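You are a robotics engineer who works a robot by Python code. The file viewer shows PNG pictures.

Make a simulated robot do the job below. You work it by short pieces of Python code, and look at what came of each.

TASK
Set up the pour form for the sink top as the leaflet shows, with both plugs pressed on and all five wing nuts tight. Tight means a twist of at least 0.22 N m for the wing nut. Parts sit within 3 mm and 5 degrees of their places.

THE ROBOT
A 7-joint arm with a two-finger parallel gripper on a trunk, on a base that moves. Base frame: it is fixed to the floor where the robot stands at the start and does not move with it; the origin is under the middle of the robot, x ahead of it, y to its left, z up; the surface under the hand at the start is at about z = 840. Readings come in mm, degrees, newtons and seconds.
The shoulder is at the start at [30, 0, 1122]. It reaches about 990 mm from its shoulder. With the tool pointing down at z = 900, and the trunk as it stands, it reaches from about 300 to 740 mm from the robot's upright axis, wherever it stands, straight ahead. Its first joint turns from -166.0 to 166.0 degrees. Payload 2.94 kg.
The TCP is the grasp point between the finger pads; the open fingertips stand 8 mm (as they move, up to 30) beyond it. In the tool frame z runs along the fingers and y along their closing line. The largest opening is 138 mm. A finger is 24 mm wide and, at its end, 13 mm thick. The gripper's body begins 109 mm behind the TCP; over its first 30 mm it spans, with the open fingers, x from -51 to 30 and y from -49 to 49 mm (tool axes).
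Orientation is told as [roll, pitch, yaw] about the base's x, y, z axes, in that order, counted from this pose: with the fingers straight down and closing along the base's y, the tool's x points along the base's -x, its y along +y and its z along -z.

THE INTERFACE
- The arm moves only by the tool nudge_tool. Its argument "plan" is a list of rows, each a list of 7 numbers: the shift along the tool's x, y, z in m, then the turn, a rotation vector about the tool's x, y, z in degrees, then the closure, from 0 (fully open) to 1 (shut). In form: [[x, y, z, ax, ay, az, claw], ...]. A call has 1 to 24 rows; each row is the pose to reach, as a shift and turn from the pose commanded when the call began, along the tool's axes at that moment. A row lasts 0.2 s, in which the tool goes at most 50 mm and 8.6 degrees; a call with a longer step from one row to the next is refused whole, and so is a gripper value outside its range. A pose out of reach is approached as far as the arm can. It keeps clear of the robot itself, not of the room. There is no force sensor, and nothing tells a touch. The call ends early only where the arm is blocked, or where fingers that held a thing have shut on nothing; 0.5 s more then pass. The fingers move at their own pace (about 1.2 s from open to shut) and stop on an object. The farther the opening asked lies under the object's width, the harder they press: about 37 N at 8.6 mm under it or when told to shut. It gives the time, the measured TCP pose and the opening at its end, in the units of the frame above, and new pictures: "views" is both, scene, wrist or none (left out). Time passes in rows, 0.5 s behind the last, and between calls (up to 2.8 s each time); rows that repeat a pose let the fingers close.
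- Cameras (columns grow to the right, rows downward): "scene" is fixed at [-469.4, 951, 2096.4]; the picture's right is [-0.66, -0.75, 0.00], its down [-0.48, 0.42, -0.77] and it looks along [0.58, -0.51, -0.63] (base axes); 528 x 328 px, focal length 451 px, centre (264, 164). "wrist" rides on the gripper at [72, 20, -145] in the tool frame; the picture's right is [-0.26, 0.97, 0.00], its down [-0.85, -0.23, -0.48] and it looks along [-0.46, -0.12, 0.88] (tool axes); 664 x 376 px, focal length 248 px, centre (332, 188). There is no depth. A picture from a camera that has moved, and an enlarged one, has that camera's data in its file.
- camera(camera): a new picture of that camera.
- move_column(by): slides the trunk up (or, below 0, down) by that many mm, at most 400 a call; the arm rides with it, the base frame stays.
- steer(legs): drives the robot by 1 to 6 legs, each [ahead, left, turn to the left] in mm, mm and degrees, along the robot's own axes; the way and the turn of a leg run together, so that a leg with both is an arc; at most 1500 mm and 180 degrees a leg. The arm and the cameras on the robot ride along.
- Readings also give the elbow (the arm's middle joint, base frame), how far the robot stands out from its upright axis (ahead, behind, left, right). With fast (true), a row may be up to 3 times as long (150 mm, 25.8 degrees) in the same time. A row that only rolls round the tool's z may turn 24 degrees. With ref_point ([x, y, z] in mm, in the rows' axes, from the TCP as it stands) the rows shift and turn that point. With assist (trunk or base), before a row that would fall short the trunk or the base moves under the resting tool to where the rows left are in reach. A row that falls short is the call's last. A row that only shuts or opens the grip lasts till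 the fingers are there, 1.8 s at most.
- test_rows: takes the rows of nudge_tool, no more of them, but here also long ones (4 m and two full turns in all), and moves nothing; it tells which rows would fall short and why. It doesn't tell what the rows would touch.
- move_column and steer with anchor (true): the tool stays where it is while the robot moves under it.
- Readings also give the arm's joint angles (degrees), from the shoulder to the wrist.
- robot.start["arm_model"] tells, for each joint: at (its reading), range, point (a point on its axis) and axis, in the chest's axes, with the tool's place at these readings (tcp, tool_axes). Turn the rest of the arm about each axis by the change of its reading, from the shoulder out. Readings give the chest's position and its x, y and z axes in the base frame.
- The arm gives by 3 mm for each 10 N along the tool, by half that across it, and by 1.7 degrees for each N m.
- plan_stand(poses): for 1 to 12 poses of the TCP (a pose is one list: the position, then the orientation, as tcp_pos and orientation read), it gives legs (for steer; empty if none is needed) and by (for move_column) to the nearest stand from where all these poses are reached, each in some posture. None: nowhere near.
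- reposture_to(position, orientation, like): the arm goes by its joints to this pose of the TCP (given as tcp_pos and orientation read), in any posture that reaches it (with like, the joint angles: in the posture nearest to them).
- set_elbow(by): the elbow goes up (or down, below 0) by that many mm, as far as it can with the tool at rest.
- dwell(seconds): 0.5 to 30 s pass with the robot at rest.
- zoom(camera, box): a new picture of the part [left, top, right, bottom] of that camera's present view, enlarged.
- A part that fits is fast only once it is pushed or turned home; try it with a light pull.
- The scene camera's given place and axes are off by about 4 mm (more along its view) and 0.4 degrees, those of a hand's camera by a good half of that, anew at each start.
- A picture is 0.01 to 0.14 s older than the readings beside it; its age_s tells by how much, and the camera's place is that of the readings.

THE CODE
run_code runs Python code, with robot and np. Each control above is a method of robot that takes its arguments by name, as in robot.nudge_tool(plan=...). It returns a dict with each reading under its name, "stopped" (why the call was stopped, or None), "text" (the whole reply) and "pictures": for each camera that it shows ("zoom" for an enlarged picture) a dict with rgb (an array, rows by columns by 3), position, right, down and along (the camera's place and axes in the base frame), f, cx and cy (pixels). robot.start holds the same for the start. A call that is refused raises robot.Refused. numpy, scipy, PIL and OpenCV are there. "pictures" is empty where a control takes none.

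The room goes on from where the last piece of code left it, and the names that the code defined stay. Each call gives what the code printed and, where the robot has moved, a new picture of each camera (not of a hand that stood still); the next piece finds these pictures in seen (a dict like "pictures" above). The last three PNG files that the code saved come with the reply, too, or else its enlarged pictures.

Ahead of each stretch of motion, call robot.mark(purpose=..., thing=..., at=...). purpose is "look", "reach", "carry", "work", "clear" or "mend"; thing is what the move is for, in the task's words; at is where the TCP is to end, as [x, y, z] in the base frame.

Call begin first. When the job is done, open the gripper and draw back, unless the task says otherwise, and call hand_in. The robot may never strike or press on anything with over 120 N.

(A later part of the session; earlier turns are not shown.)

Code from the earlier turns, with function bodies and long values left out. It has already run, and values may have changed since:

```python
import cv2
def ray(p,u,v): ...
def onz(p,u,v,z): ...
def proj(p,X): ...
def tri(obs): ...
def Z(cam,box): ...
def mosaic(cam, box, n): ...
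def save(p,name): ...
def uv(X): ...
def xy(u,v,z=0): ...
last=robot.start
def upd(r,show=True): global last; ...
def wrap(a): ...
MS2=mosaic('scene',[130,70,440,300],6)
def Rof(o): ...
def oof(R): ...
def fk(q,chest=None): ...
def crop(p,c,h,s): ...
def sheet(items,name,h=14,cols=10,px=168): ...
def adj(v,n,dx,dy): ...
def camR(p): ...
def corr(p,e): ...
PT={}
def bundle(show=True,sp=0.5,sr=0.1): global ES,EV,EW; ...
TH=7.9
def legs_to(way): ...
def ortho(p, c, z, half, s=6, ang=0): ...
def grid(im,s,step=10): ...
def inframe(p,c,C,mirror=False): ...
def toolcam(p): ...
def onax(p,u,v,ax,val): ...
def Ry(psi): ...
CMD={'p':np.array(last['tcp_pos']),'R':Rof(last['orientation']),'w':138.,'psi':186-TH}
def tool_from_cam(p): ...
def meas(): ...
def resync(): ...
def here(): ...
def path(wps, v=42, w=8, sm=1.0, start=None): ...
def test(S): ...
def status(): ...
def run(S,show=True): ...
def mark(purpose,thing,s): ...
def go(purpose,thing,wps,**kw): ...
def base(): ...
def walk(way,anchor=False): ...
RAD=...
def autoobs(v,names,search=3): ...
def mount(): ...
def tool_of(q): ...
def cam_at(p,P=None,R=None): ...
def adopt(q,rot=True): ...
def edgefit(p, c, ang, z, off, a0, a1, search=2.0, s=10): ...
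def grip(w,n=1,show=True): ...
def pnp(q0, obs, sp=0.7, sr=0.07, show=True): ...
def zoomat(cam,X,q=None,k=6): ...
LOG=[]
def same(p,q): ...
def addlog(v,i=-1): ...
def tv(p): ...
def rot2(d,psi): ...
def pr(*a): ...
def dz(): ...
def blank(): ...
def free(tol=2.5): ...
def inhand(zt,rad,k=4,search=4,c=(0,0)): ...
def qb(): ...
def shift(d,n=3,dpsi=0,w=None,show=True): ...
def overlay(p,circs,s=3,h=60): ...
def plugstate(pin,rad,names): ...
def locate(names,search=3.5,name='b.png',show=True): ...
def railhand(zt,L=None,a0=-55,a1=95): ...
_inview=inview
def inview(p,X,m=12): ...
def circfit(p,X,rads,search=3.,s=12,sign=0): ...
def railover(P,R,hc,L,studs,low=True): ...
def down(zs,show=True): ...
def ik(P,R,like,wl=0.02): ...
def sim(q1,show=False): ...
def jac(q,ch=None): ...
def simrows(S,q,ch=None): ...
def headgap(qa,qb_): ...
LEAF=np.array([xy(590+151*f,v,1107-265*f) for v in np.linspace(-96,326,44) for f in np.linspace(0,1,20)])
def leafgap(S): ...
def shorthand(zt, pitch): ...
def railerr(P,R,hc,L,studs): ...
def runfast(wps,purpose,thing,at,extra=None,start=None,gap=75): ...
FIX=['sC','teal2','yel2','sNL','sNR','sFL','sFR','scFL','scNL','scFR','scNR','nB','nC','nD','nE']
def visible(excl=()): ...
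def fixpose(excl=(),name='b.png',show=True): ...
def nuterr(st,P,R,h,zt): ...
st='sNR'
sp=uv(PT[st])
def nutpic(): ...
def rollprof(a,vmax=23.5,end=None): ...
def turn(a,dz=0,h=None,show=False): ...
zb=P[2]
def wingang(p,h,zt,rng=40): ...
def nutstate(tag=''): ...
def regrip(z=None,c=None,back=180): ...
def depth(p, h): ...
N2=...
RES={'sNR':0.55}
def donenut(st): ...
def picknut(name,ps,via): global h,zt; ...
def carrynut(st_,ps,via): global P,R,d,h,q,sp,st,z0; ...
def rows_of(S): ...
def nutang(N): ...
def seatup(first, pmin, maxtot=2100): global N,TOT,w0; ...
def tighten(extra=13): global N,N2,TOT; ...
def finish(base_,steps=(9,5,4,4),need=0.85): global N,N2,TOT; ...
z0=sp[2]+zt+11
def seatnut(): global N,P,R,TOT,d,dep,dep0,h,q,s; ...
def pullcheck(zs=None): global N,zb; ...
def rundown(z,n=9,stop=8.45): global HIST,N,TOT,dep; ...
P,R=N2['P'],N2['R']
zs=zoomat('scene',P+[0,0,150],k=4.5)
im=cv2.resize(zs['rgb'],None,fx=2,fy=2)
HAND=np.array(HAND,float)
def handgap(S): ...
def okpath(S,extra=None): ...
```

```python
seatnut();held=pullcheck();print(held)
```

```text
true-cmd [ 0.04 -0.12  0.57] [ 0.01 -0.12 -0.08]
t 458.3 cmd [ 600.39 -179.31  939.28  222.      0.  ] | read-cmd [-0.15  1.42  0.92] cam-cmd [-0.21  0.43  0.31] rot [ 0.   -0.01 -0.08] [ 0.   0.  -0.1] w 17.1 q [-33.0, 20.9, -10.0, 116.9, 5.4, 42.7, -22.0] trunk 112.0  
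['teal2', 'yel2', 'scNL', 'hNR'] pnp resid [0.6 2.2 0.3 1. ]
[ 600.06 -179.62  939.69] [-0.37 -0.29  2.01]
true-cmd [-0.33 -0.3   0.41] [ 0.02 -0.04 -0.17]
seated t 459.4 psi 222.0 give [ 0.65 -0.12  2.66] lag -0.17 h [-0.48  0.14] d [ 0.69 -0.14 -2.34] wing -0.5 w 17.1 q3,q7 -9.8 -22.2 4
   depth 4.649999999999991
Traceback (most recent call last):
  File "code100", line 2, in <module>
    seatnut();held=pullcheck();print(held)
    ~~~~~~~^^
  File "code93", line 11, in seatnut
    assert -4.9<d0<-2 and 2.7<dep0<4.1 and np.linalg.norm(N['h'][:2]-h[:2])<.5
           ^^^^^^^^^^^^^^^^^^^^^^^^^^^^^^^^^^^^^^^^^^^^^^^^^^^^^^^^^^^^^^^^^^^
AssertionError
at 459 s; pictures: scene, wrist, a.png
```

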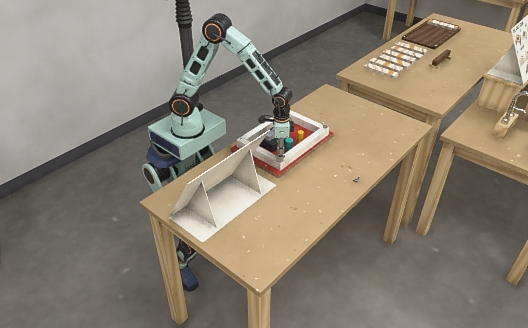

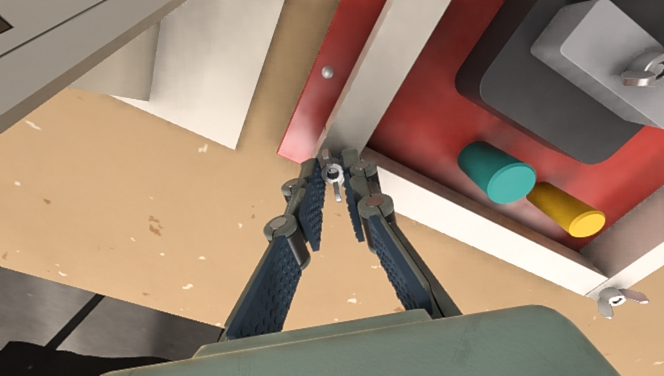

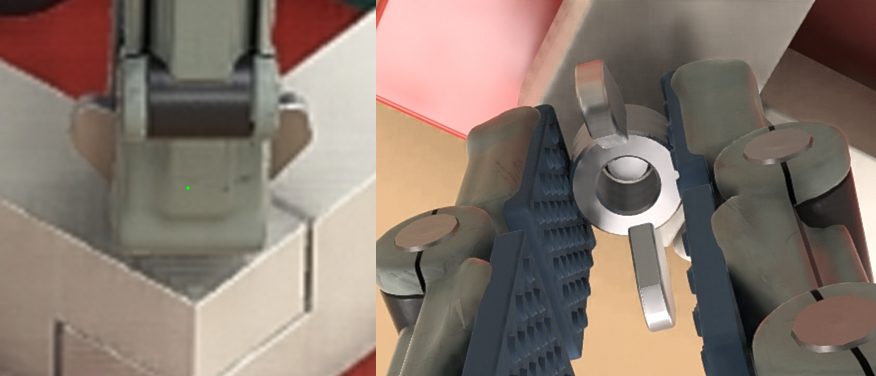

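```python
zt=19.2;z0=sp[2]+zt+11;N=nutstate('seated');h=N['h'];d0=N['d'][2]
turn(-180,0.0,h);TOT=180;N=nutstate('turned');dep=depth(N['p'],N['h']);print('   depth',dep,'sank',d0-N['d'][2])
held=pullcheck();print(held)
```

```text
seated t 459.4 psi 222.0 give [ 0.65 -0.13  2.67] lag -0.17 h [-0.11  0.04] d [ 0.35 -0.31 -3.13] wing -0.25 w 17.1 q3,q7 -9.8 -22.2 4
turned t 461.6 psi 42.0 give [0.51 0.3  1.89] lag 0.06 h [-0.13 -0.04] d [ 0.37 -0.22 -3.91] wing 0.5 w 17.1 q3,q7 -52.1 133.4 3
   depth 3.949999999999993 sank 0.7777638518826961
pull t 462.1 psi 42.0 give [ 0.48  0.2  -1.28] lag 0.00 h [-0.13 -0.03] d [ 0.35 -0.26 -3.89] wing 0.25 w 17.1 q3,q7 -52.2 133.5 3
   rose 0.019245453928647294 depth 3.949999999999993
True
at 462 s; pictures: scene, wrist, a.png
```

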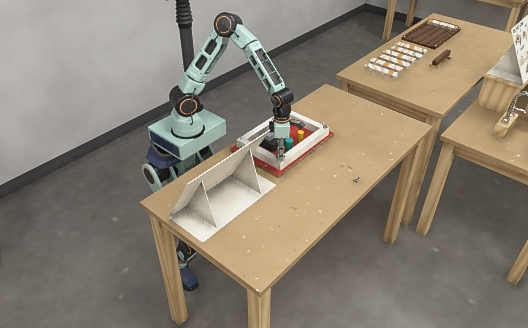

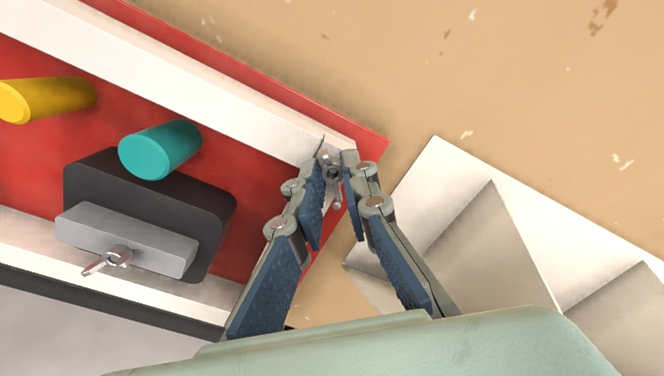

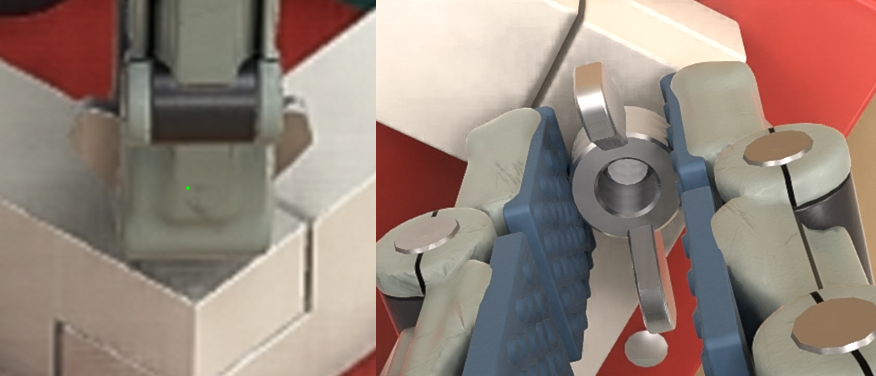

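```python
rundown(zb+.1)
regrip();seatup(180,40)
```

```text
turned t 468.1 psi 42.0 give [0.93 0.64 0.  ] lag -0.04 h [-0.09 -0.03] d [ 0.5   0.01 -4.43] wing 0.25 w 17.1 q3,q7 -51.4 133.8 3
   total 360 depth 4.55 est 4.57
turned t 474.1 psi 42.0 give [ 1.    0.24 -0.52] lag -0.16 h [-0.02 -0.08] d [ 0.73 -0.29 -5.58] wing 0.5 w 17.1 q3,q7 -52.3 133.3 2
   total 540 depth 5.25 est 5.21
turned t 480.1 psi 42.0 give [ 1.05  0.32 -0.19] lag -0.18 h [-0.17 -0.03] d [ 0.59 -0.3  -5.87] wing 1.25 w 17.1 q3,q7 -52.0 133.4 2
   total 720 depth 5.75 est 5.82
turned t 486.2 psi 42.0 give [0.86 0.47 0.1 ] lag -0.26 h [-0.39 -0.  ] d [ 0.39 -0.12 -6.21] wing 0.5 w 17.1 q3,q7 -51.6 133.9 3
   total 900 depth 6.4 est 6.44
turned t 492.1 psi 42.0 give [0.32 0.5  0.61] lag -0.24 h [ 0.14 -0.03] d [ 0.09  0.2  -6.33] wing 1.5 w 17.1 q3,q7 -51.3 133.7 2
   total 1080 depth 7.0 est 7.05
turned t 498.1 psi 42.0 give [ 0.58  0.15 -0.32] lag -0.02 h [ 0.19 -0.06] d [ 0.47 -0.24 -7.88] wing 1.25 w 17.1 q3,q7 -51.0 133.5 3
   total 1260 depth 7.7 est 7.69
turned t 504.6 psi 42.0 give [ 0.99  0.49 -0.16] lag -0.06 h [-0.26 -0.07] d [ 0.61 -0.11 -8.34] wing 1.25 w 17.1 q3,q7 -50.4 134.0 3
   total 1440 depth 8.2 est 8.3
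turned t 510.8 psi 42.0 give [0.75 0.93 1.8 ] lag -0.03 h [-0.87  0.16] d [-0.33 -0.05 -7.01] wing 0.75 w 17.1 q3,q7 -50.1 134.2 2
   total 1620 depth 8.9 est 8.91
step t 516.8 psi 42.0 give [0.16 0.66 1.78] lag -0.00 h [-0.46  0.11] d [-0.65  0.03 -7.59] wing 0.5 w 17.1 q3,q7 -50.1 134.2 2
   total 1800 nut angle 42.5
step t 522.0 psi 187.0 give [0.22 0.14 0.67] lag -0.09 h [-0.79  0.14] d [ 0.75 -0.3  -8.81] wing 16.0 w 16.2 q3,q7 -17.0 8.3 2
   total 1835 nut angle 202.9
at 522 s; pictures: scene, wrist, a.png
```

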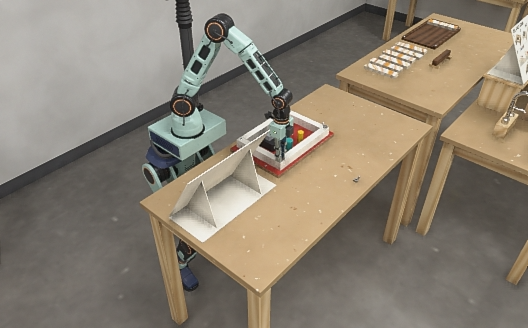

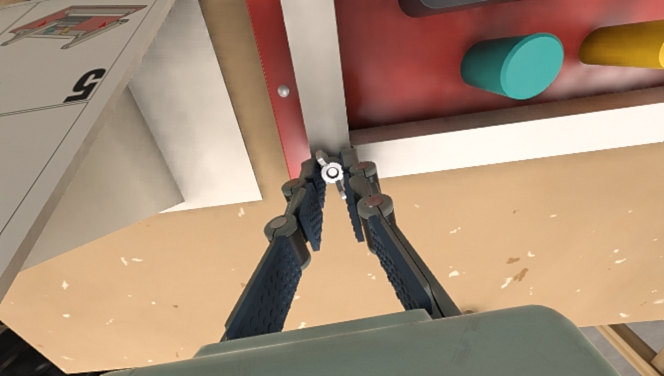

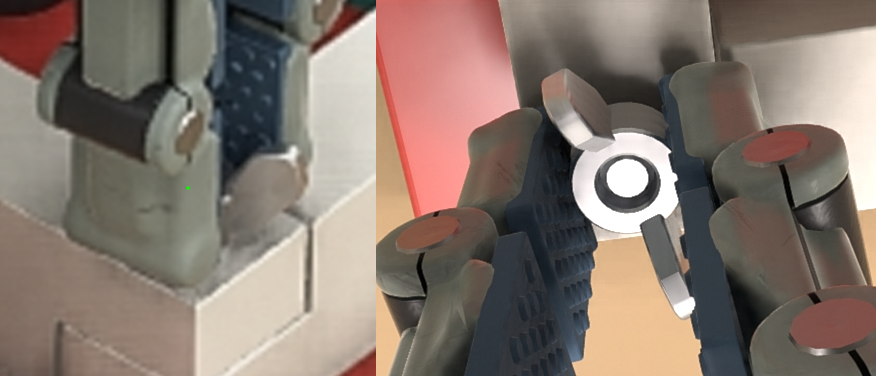

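```python
finish(-0.2,steps=(15,4,4))
```

```text
tight t 522.9 psi 163.0 give [ 0.12 -0.05  1.36] lag 0.53 h [-1.03  0.12] d [ 0.7  -0.66 -8.12] wing 26.75 w 16.0 q3,q7 -21.9 29.7 2
   nut turned 12.6 read lag 0.7
tight t 523.3 psi 159.0 give [0.1  0.04 1.49] lag 0.91 h [-1.    0.12] d [ 0.66 -0.69 -7.99] wing 26.75 w 16.0 q3,q7 -22.7 32.8 2
   nut turned 16.2 read lag 1.0
open t 524.8 psi 159.0 give [-0.34  1.15  0.11] lag 0.04 h [-0.64  0.55] d [-0.28  0.15 -9.37] wing 23.75 w 39.9 q3,q7 -22.8 33.5 1
   spring-back 0.87 1.0 0.7 depth 9.45 nut angle 182.8
at 525 s; pictures: scene, wrist, a.png
```

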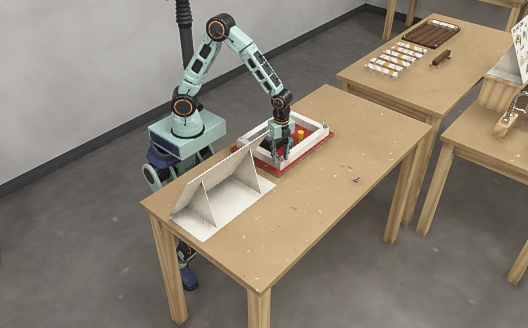

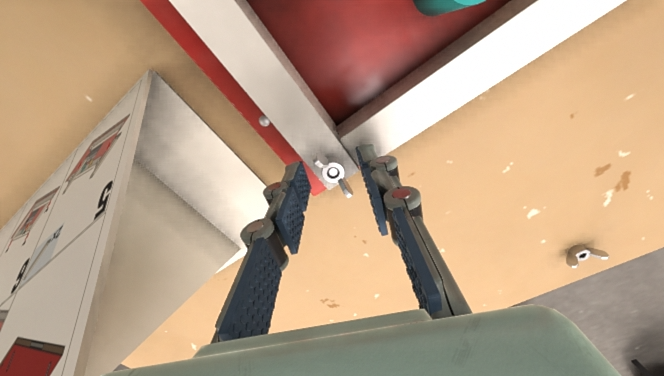

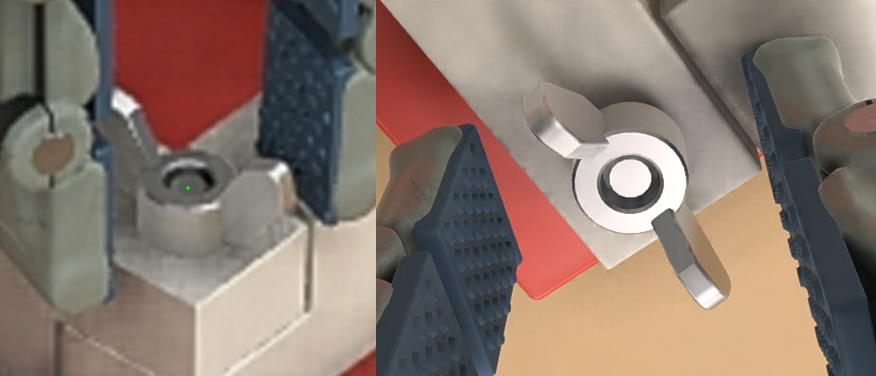

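```python
donenut('sNL');nD=uv(PT['nD']);s=here()
S=path([(None,None,s[2]+35,None,None,12),(585,-195,995,None,36,22),(430,-300,995,215,None,32)]);assert okpath(S)
mark('reach','wing nut',[nD[0],nD[1],870]);run(S)
walk([(1020,-435,180)],anchor=True);print('elbow',uv(np.array(last['elbow'])));blank()
```

```text
leaflet gap arm axis 128 hand axis 83 q end [-33.  47. -10.  62.   8.  72. -11.]
hand surface gap 25
test: every row is in reach
t 528.2 cmd [ 430. -300.  995.  215.   36.] | read-cmd [ 0.99  1.73 -0.5 ] cam-cmd [-0.79  1.21 -0.44] rot [-0.33 -0.03  0.08] [-0.37 -0.34  0.  ] w 35.8 q [-33.1, 46.4, -10.2, 62.5, 8.3, 71.6, -11.4] trunk 112.0  
base [1020.5 -430.9  180.2] None []
t 537.2 cmd [ 431.55 -300.11  996.68  215.25   36.  ] | read-cmd [0.44 0.29 1.02] cam-cmd [-0.44 -0.29 -1.02] rot [ 0.06  0.03 -0.05] [-0.06 -0.03  0.05] w 35.8 q [4.7, 37.6, -13.9, 78.9, 9.6, 64.6, -55.2] trunk 111.0  
elbow [ 744.  -405.8 1386.6]
at 537 s; pictures: scene, wrist, z.png
```

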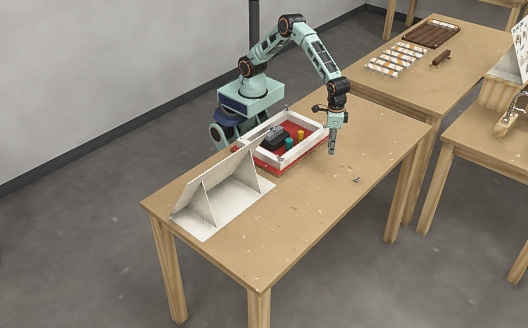

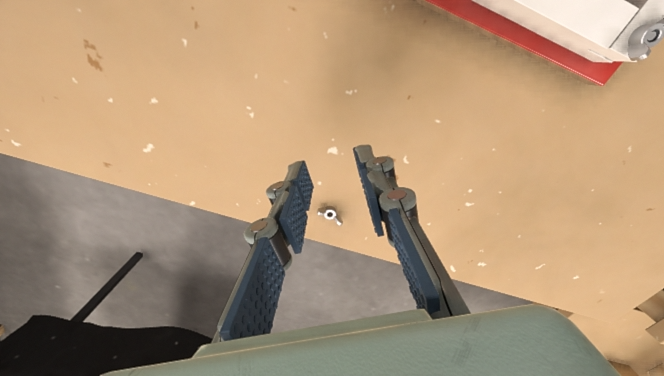

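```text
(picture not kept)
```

```python
q,P,R=fixpose();adopt(q)
name='nD';ps=257.2;n=nD
S=path([(n[0]+8,n[1]+3,945,ps-4,36,28),(n[0],n[1],903,ps,36,12)]);assert okpath(S,[[n[0],n[1],870,ps,36]]);run(S)
q,P,R=fixpose();assert name in LOG[-1]['obs'];adopt(q)
o=R.T@(PT[name]-P);hh,p=inhand(o[2],[4.3,8],5,4,(-o[0],o[1]));wa=wingang(p,hh,o[2]);print('wing',wa);assert abs(wa)<6
ps=CMD['psi']+wa
go('reach','wing nut',[(n[0],n[1],893,ps,None,8),(n[0],n[1],877,ps,None,8),(n[0],n[1],870.3,ps,None,4)],sm=.5)
q,P,R=fixpose();o=R.T@(PT[name]-P);pr(uv(P),oof(R)-[0,0,TH],o)
assert free(3) and abs(o[0])<1.6
grip(0);zt=o[2];FIX.remove(name);h,p=inhand(zt,[4.3,8],5);pr(h);assert 15<last['grip_width']<18.5
carrynut('sFL',225,[(None,None,898,None,None,14),(350,-332,960,245,None,25),(600,-270,1015,215,None,32),(790,-200,1010,209,None,30)])
print('elbow',uv(np.array(last['elbow'])))
```

```text
['nD'] pnp resid [0.2]
true-cmd [-0.73 -0.93 -0.69] [ 0.03  0.04 -0.03]
leaflet gap arm axis 301 hand axis 225 q end [  6.  66.  -4.  45.   4.  69. -87.]
hand surface gap 167
test: every row is in reach
t 539.9 cmd [ 313.59 -340.31  903.    257.2    36.  ] | read-cmd [0.58 1.91 1.2 ] cam-cmd [-0.85 -0.23  0.02] rot [-0.11 -0.26 -0.15] [-0.03 -0.4  -0.2 ] w 35.8 q [6.8, 64.4, -3.4, 42.9, 3.3, 73.1, -86.3] trunk 111.0  
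['nD'] pnp resid [0.2]
true-cmd [ 0.21 -0.18 -0.2 ] [-0.1  -0.29 -0.14]
wing 1.25
t 541.5 cmd [ 313.59 -340.31  870.3   258.31   36.  ] | read-cmd [-0.22  1.22 -0.2 ] cam-cmd [ 0.01  1.11 -0.04] rot [-0.1   0.08  0.07] [-0.1   0.01  0.09] w 35.8 q [7.0, 66.2, -2.9, 44.8, 3.0, 69.0, -87.6] trunk 111.0  
['nD'] pnp resid [0.1]
[ 313.54 -339.48  870.4 ] [  -0.07   -0.12 -101.62] [-0.76  0.24 19.34]
t 542.3 cmd [ 313.59 -340.31  870.3   258.31    0.  ] | read-cmd [-0.12  1.2  -0.4 ] cam-cmd [ 0.12  1.   -0.24] rot [-0.1   0.07  0.07] [-0.1   0.01  0.09] w 17.4 q [7.0, 66.2, -2.9, 44.8, 3.0, 69.0, -87.6] trunk 111.0  
[  0.83  -0.08 -19.34]
28
leaflet gap arm axis 244 hand axis 146 q end [  28.    9.  -31.  139.    8.   33. -111.]
hand surface gap 89
test: every row is in reach
t 548.9 cmd [ 831.43 -178.9   946.6   225.      0.  ] | read-cmd [-0.59  3.24 -0.7 ] cam-cmd [-1.02  2.28 -1.01] rot [0.06 0.53 0.15] [0.  0.5 0.1] w 17.4 q [28.7, 5.7, -31.3, 138.5, 5.6, 36.4, -109.4] trunk 111.0  
['hFR'] pnp resid [0.1]
[ 830.87 -176.55  945.31] [  -0.46   -0.24 -134.83] [  0.83  -0.03 -19.34] [-0.79  2.39  6.71]
test: every row is in reach
elbow [ 940.5 -386.1 1475.8]
at 549 s; pictures: scene, wrist, b.png, a.png
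```

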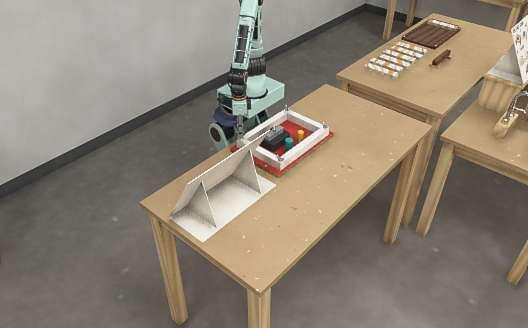

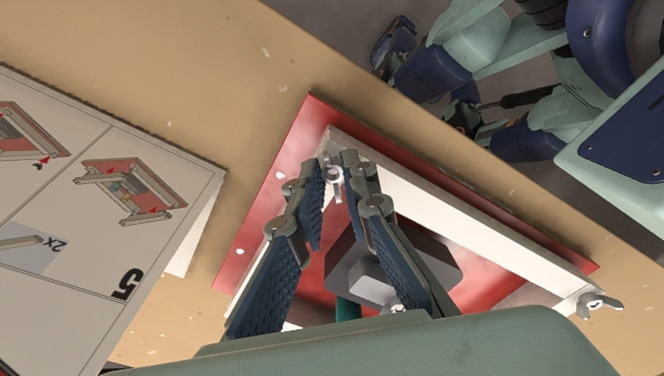

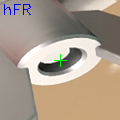

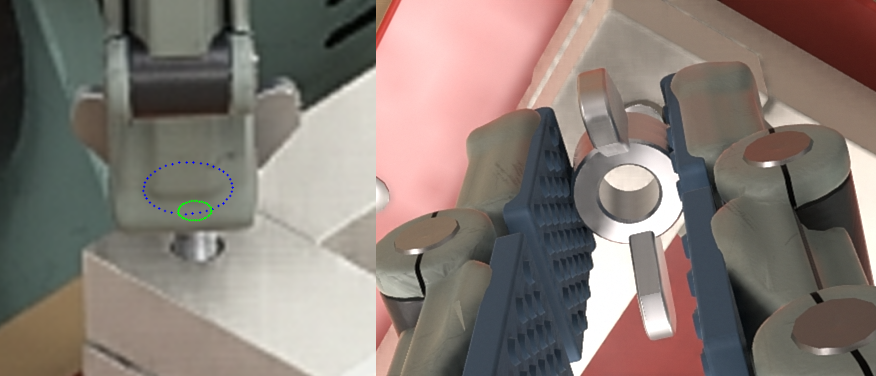

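```python
def fixpose(excl=(),name='b.png',show=True):
    v=visible(excl)
    if abs(CMD['psi']-225)<2 and last['grip_width']<20: v=list(dict.fromkeys(v+['scFL','scNL']))
    q=locate(v,4,name,show);P,R=tool_of(q);return q,P,R
q,P,R=fixpose([st]);d=nuterr(st,P,R,h,zt);pr(uv(P),oof(R)-[0,0,TH],d)
```

```text
['hFR', 'scFL'] pnp resid [0.1 0.4]
[ 831.07 -177.1   944.85] [  -0.42   -0.25 -134.88] [-0.58  1.83  6.25]
at 549 s; pictures: b.png
```

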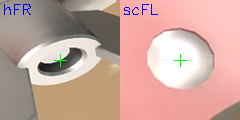

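```python
_locate=locate
def locate(*a,**k_):
    global inview
    keep=inview;inview=_inview
    try: return _locate(*a,**k_)
    finally: inview=keep
q,P,R=fixpose([st]);d=nuterr(st,P,R,h,zt);pr(uv(P),d)
adopt(q,False);shift([-d[0],-d[1],-(d[2]-1.6)],3)
q,P,R=fixpose([st]);d=nuterr(st,P,R,h,zt);pr(uv(P),d)
assert np.linalg.norm(d[:2])<1.3
adopt(q,False);mark('work','wing nut',[sp[0],sp[1],z0-9.5]);s=here()+[-d[0],-d[1],0,0,0]
down(z0-np.array([-.8,0.5,2,3.5,5]),False)
N=nutstate('seated');dep0=depth(N['p'],N['h']);print('   depth',dep0);d0=N['d'][2];nutpic()
assert -4.7<d0<-2.1 and np.linalg.norm(N['h'][:2]-h[:2])<.5
turn(-180,-.6,h);TOT=180;N=nutstate('turned');dep=depth(N['p'],N['h']);print('   depth',dep,'sank',d0-N['d'][2],last['joint angles'])
held=pullcheck();print(held)
```

```text
['hFR', 'scFL', 'scNL'] pnp resid [0.3 0.8 1.2]
[ 830.86 -177.1   944.48] [-0.76  1.79  5.88]
true-cmd [-0.57  1.79 -2.13] [0.01 0.42 0.16]
t 549.9 cmd [ 831.62 -178.89  940.2   225.      0.  ] | read-cmd [-0.53  2.09 -0.5 ] cam-cmd [0.15 0.41 0.26] rot [0.1  0.52 0.01] [ 0.   0.5 -0. ] w 17.4 q [28.8, 6.3, -31.1, 139.0, 6.2, 35.4, -109.8] trunk 111.0  
['hFR', 'scFL', 'scNL'] pnp resid [0.1 1.1 1.1]
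[ 831.02 -178.79  939.73] [-0.64  0.16  1.13]
true-cmd [-0.6   0.11 -0.47] [0.1  0.5  0.06]
seated t 551.1 psi 225.0 give [0.04 0.47 1.5 ] lag 0.10 h [ 1.44 -0.07] d [-0.43  0.14 -3.5 ] wing -7.25 w 16.5 q3,q7 -31.0 -110.6 3
   depth 4.3999999999999915
Traceback (most recent call last):
  File "code107", line 15, in <module>
    assert -4.7<d0<-2.1 and np.linalg.norm(N['h'][:2]-h[:2])<.5
           ^^^^^^^^^^^^^^^^^^^^^^^^^^^^^^^^^^^^^^^^^^^^^^^^^^^^
AssertionError
at 551 s; pictures: scene, wrist, b.png, a.png
```

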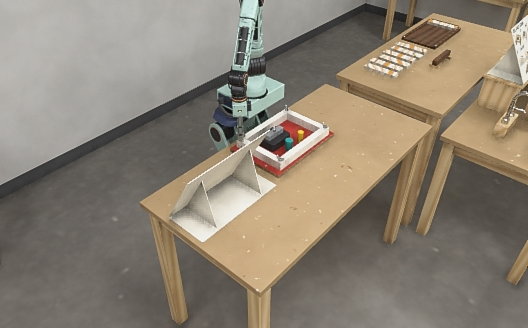

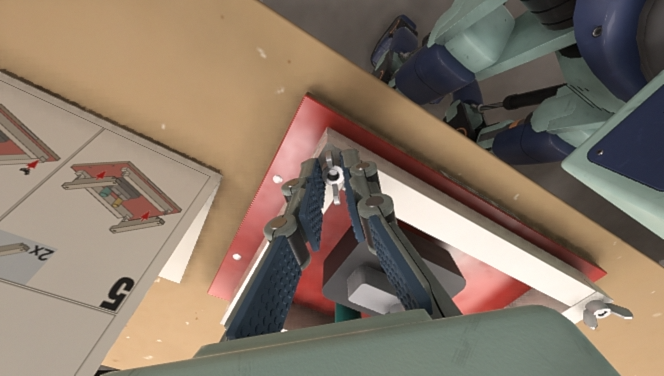

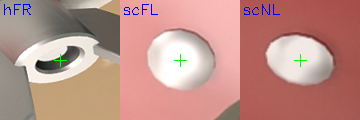

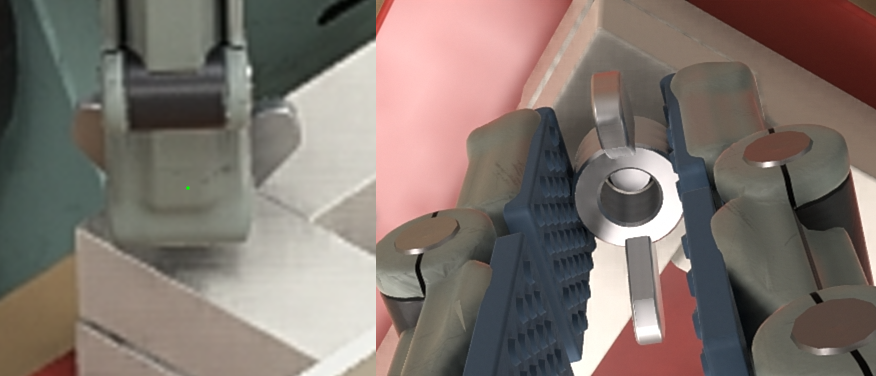

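```python
h=N['h']
turn(-180,-.6,h);TOT=180;N=nutstate('turned');dep=depth(N['p'],N['h']);print('   depth',dep,'sank',d0-N['d'][2],last['joint angles'])
held=pullcheck();print(held)
test([[sp[0],sp[1],z0-8,45+a,0] for a in (60,120,180,120,60,0,60,120,180)])
```

```text
turned t 553.3 psi 45.0 give [0.13 0.31 2.08] lag 0.35 h [1.43 0.  ] d [-0.25 -0.07 -3.53] wing -5.75 w 16.5 q3,q7 -63.4 56.8 1
   depth 3.999999999999993 sank 0.02932275436000964 [-1.4, 12.8, -63.4, 139.5, 20.1, 36.0, 56.8]
pull t 553.8 psi 45.0 give [ 0.22  0.5  -1.22] lag 0.34 h [1.42 0.  ] d [-0.14  0.11 -3.45] wing -5.75 w 16.5 q3,q7 -63.6 57.2 1
   rose 0.07858078193089568 depth 4.049999999999993
True
test: every row is in reach
at 554 s; pictures: scene, wrist, a.png
```

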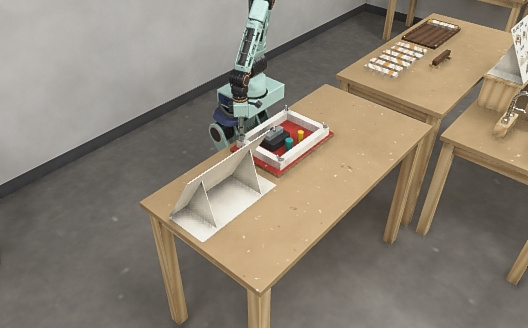

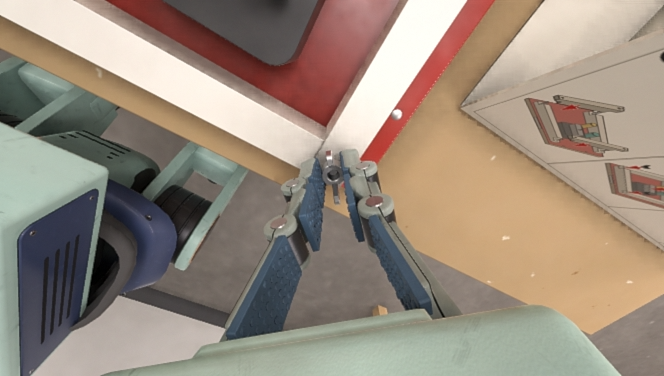

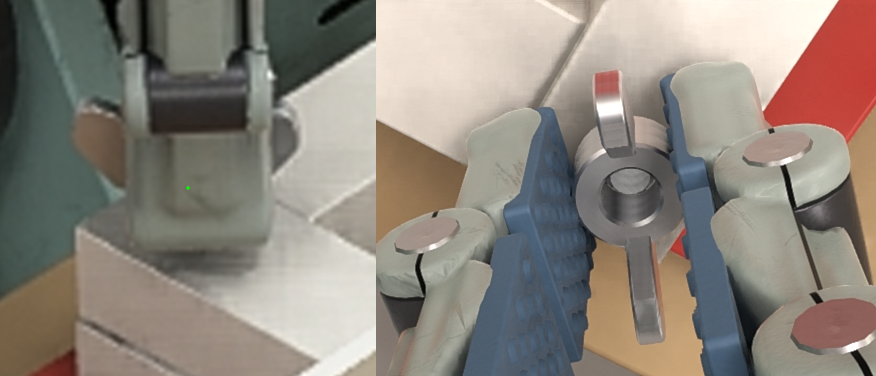

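```python
_regrip=regrip
def regrip(z=None,c=None,back=180): _regrip(z,c,174 if z is not None else back)
rundown(zb-.2)
regrip();seatup(180,-30);print(last['joint angles'],uv(np.array(last['elbow'])))
```

```text
turned t 559.8 psi 39.0 give [ 0.52  1.   -0.28] lag 0.14 h [-0.83  0.08] d [-0.46  0.13 -4.62] wing 0.0 w 17.3 q3,q7 -66.0 61.1 1
   total 360 depth 4.65 est 4.62
turned t 565.7 psi 39.0 give [ 0.1   0.86 -0.41] lag -0.12 h [-0.22  0.08] d [-0.38  0.24 -5.38] wing 0.75 w 17.3 q3,q7 -64.5 61.8 1
   total 540 depth 5.2 est 5.24
turned t 571.7 psi 39.0 give [0.72 1.1  0.71] lag 0.05 h [-0.91  0.07] d [-0.36  0.11 -4.89] wing 1.25 w 17.3 q3,q7 -63.4 62.2 1
   total 720 depth 5.75 est 5.85
turned t 577.6 psi 39.0 give [0.19 0.49 1.67] lag -0.02 h [-0.7   0.15] d [-0.7  -0.33 -4.55] wing 0.5 w 17.3 q3,q7 -63.3 62.3 1
   total 900 depth 6.45 est 6.46
turned t 583.8 psi 39.0 give [0.3  0.83 0.69] lag -0.30 h [-0.56  0.08] d [-0.37  0.06 -6.16] wing 0.5 w 17.3 q3,q7 -61.9 63.4 1
   total 1080 depth 7.05 est 7.07
turned t 589.8 psi 39.0 give [0.32 0.69 0.59] lag -0.15 h [-0.58  0.1 ] d [-0.37  0.01 -6.89] wing 0.0 w 17.3 q3,q7 -61.2 63.7 1
   total 1260 depth 7.55 est 7.7
turned t 595.9 psi 39.0 give [0.28 0.59 0.83] lag -0.02 h [-0.33  0.05] d [-0.24 -0.03 -7.27] wing 0.5 w 17.3 q3,q7 -59.8 64.0 1
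   total 1440 depth 8.15 est 8.32
turned t 602.0 psi 39.0 give [0.48 0.6  1.54] lag 0.10 h [-0.97  0.15] d [-0.74 -0.36 -7.18] wing 0.0 w 17.3 q3,q7 -60.7 62.2 1
   total 1620 depth 8.9 est 8.94
step t 608.0 psi 39.0 give [0.3  0.49 1.43] lag 0.34 h [-0.61  0.1 ] d [-0.51 -0.26 -7.86] wing 0.25 w 17.3 q3,q7 -60.2 62.8 1
   total 1800 nut angle 39.6
step t 609.0 psi 4.0 give [0.41 0.71 0.52] lag 0.43 h [-0.44  0.1 ] d [-0.31  0.33 -8.87] wing 25.25 w 16.0 q3,q7 -68.5 91.4 2
   total 1835 nut angle 29.7
[-5.1, 16.8, -68.5, 139.6, 26.7, 36.8, 91.4] [ 871.  -413.  1463.1]
at 609 s; pictures: scene, wrist, a.png
```

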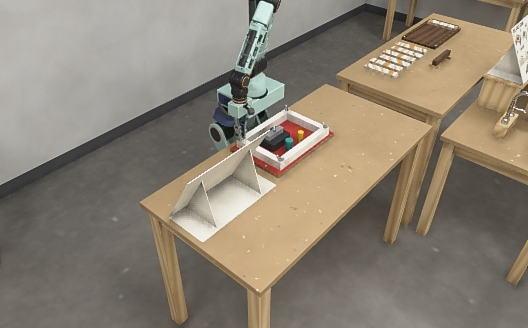

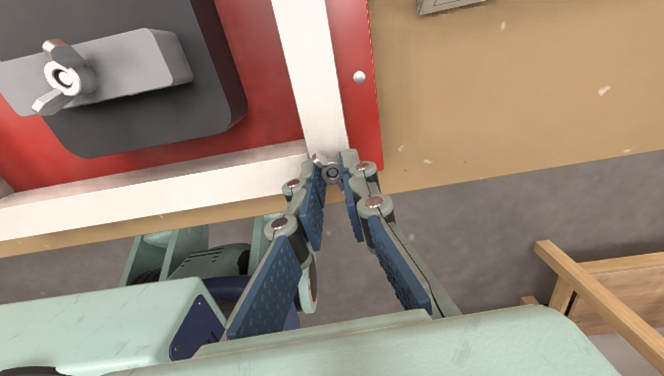

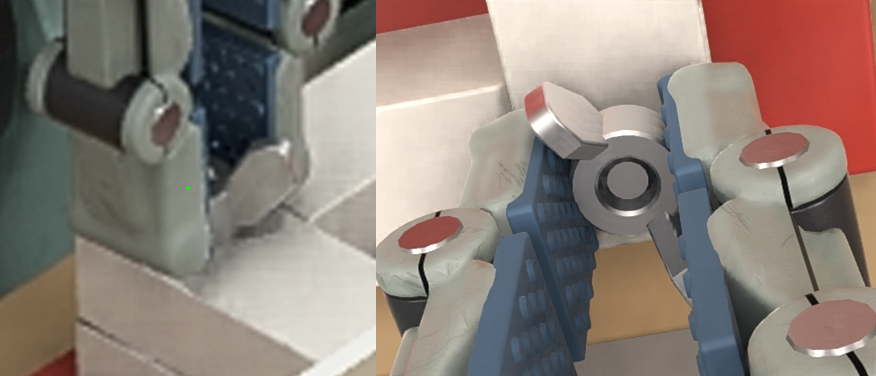

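```python
finish(0.05,steps=(14,4,4));print(RES)
```

```text
tight t 609.8 psi -10.0 give [0.48 0.58 0.42] lag 1.17 h [-0.55  0.1 ] d [-0.31  0.35 -8.97] wing 26.75 w 16.0 q3,q7 -71.8 101.4 3
   nut turned 11.8 read lag 1.1
open t 610.5 psi -10.0 give [0.41 0.45 0.32] lag 0.11 h [-0.52  0.22] d [-0.32  0.34 -9.07] wing 24.5 w 40.0 q3,q7 -72.0 102.2 3
   spring-back 1.06 0.9 0.8 depth 9.45 nut angle 14.6
{'sNR': 0.55, 'sC': np.float64(0.62), 'sFR': np.float64(0.6), 'sNL': np.float64(0.51), 'sFL': np.float64(0.62)}
at 611 s; pictures: scene, wrist, a.png
```

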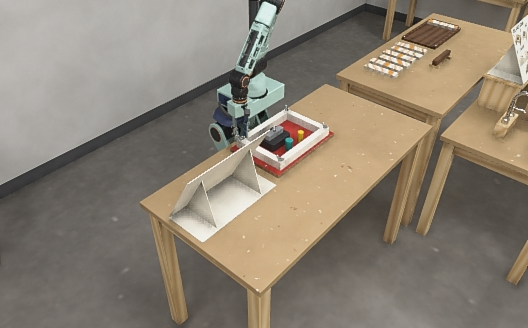

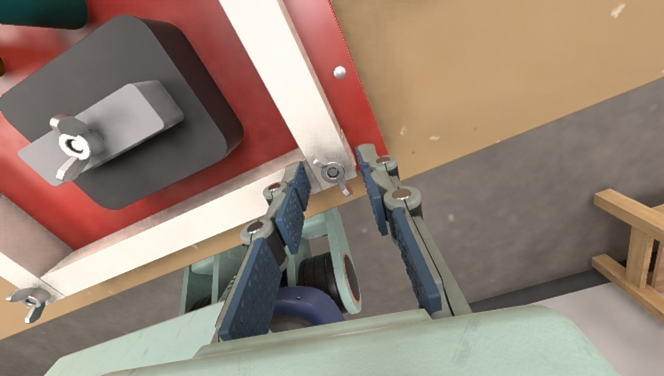

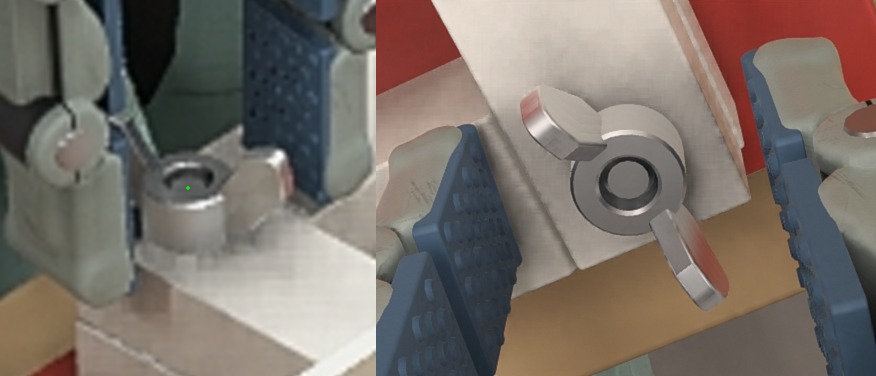

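```python
donenut('sFL');s=here()
S=path([(None,None,s[2]+40,None,None,12),(None,None,1010,None,None,25),(810,-185,1200,None,138,35)]);assert okpath(S)
mark('clear','pour form',S[-1]);run(S)
q,P,R=fixpose()
F=corr(mosaic('scene',[130,70,440,300],4),ES);save(F['rgb'][100:800,60:1000],'a.png')
Wm=same(mosaic('wrist',[0,0,664,300],4),q)
save(cv2.resize(Wm['rgb'],None,fx=.5,fy=.5,interpolation=cv2.INTER_AREA),'c.png')
for n_,ref in [('teal2','pT'),('yel2','pY')]:
    zs=zoomat('scene',PT[n_]);pr(n_,uv(circfit(zs,PT[n_],RAD[n_])-PT[ref]))
a=cv2.cvtColor(cv2.resize(MS2['rgb'],F['rgb'].shape[1::-1],interpolation=cv2.INTER_AREA),cv2.COLOR_RGB2GRAY).astype(np.float32)[430:700,140:380];b=cv2.cvtColor(F['rgb'],cv2.COLOR_RGB2GRAY).astype(np.float32)[430:700,140:380]
print('leaflet shift px',cv2.phaseCorrelate(a,b))
```

```text
leaflet gap arm axis 270 hand axis 148 q end [ -51.   27. -128.  110.   21.   88.  109.]
hand surface gap 110
test: every row is in reach
t 613.6 cmd [ 810. -185. 1200.  -10.  138.] | read-cmd [1.15 0.56 1.4 ] cam-cmd [ 1.44  0.17 -0.21] rot [-0.02 -0.07  0.05] [0.  0.  0.1] w 138.0 q [-51.2, 26.8, -128.3, 109.6, 20.8, 87.9, 109.0] trunk 111.0  
['teal2', 'yel2', 'scFL', 'hNR', 'hC', 'hFR', 'hFL'] pnp resid [1.  1.1 1.6 0.2 0.6 1.1 0.5]
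teal2 [ 0.17 -0.56 40.69]
yel2 [ 0.02 -0.04 40.65]
leaflet shift px ((0.02582026950102545, 0.03131090086782251), 0.6914719329645604)
at 614 s; pictures: scene, wrist, b.png, a.png, c.png
```

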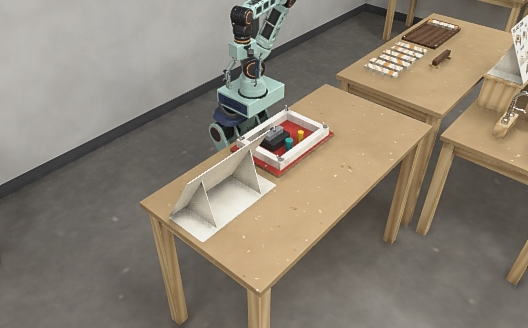

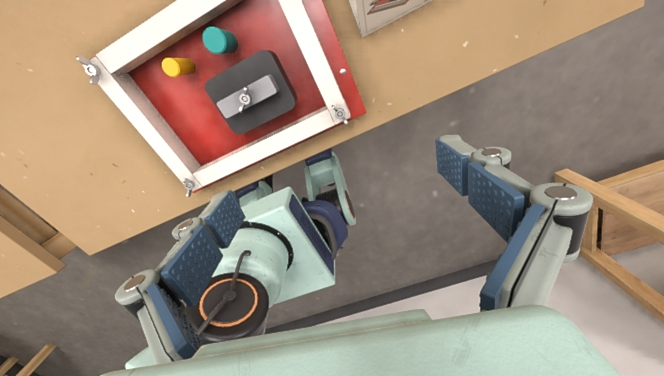

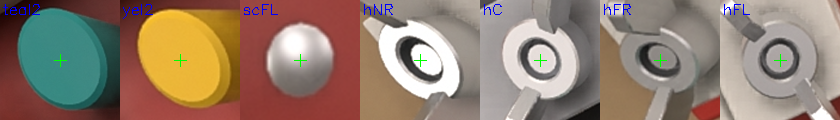

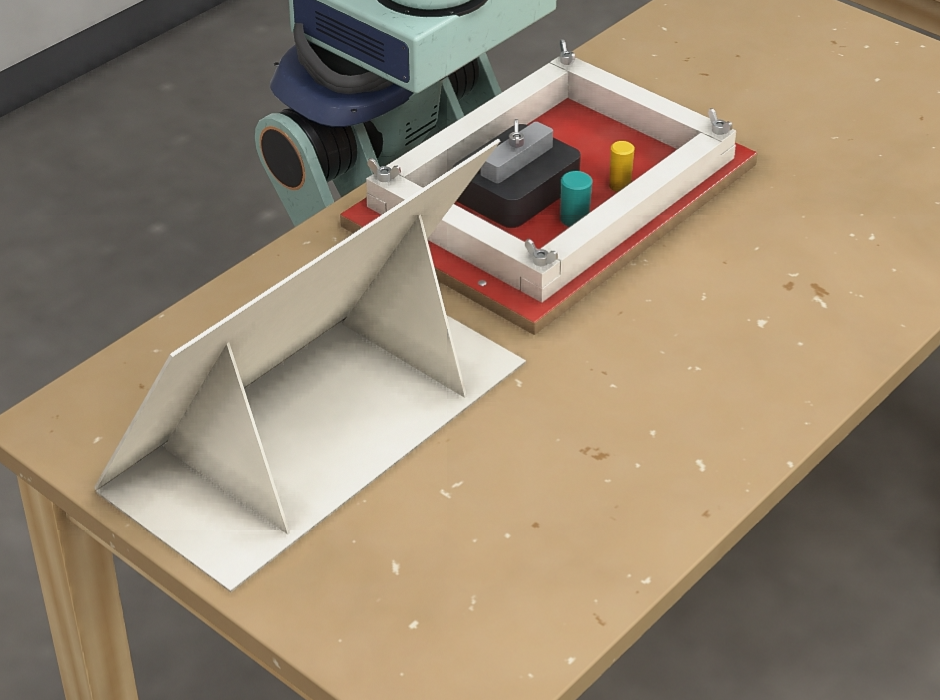

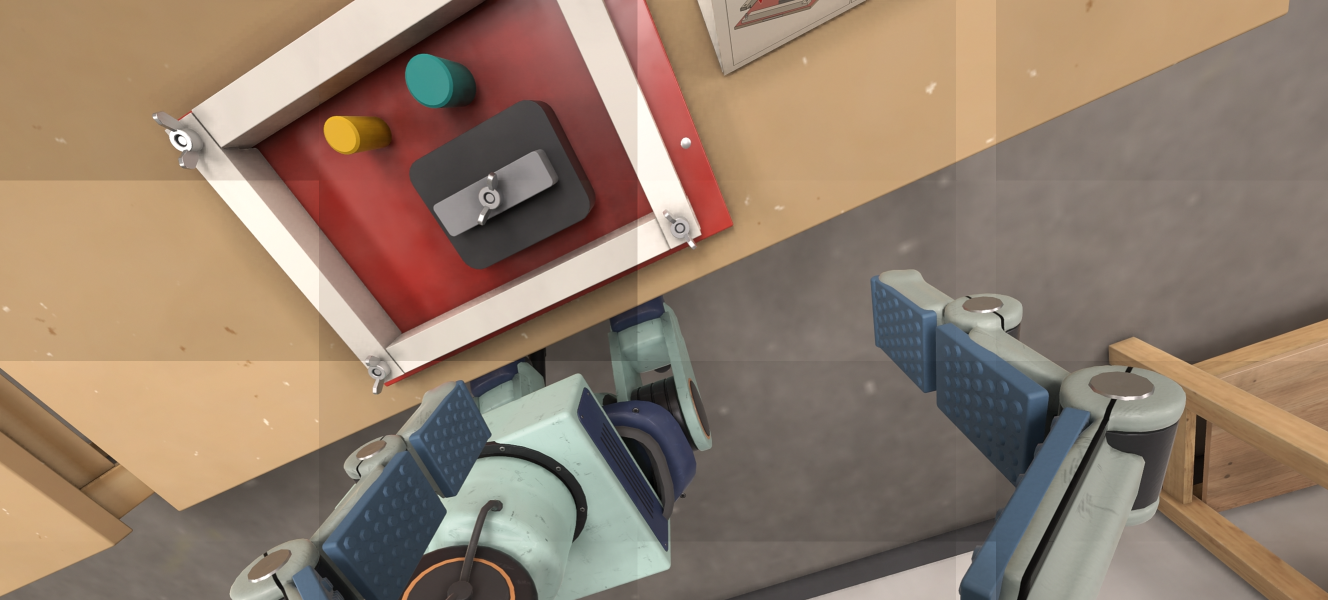

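Request:
hand_in()

```text
Handed in.
```

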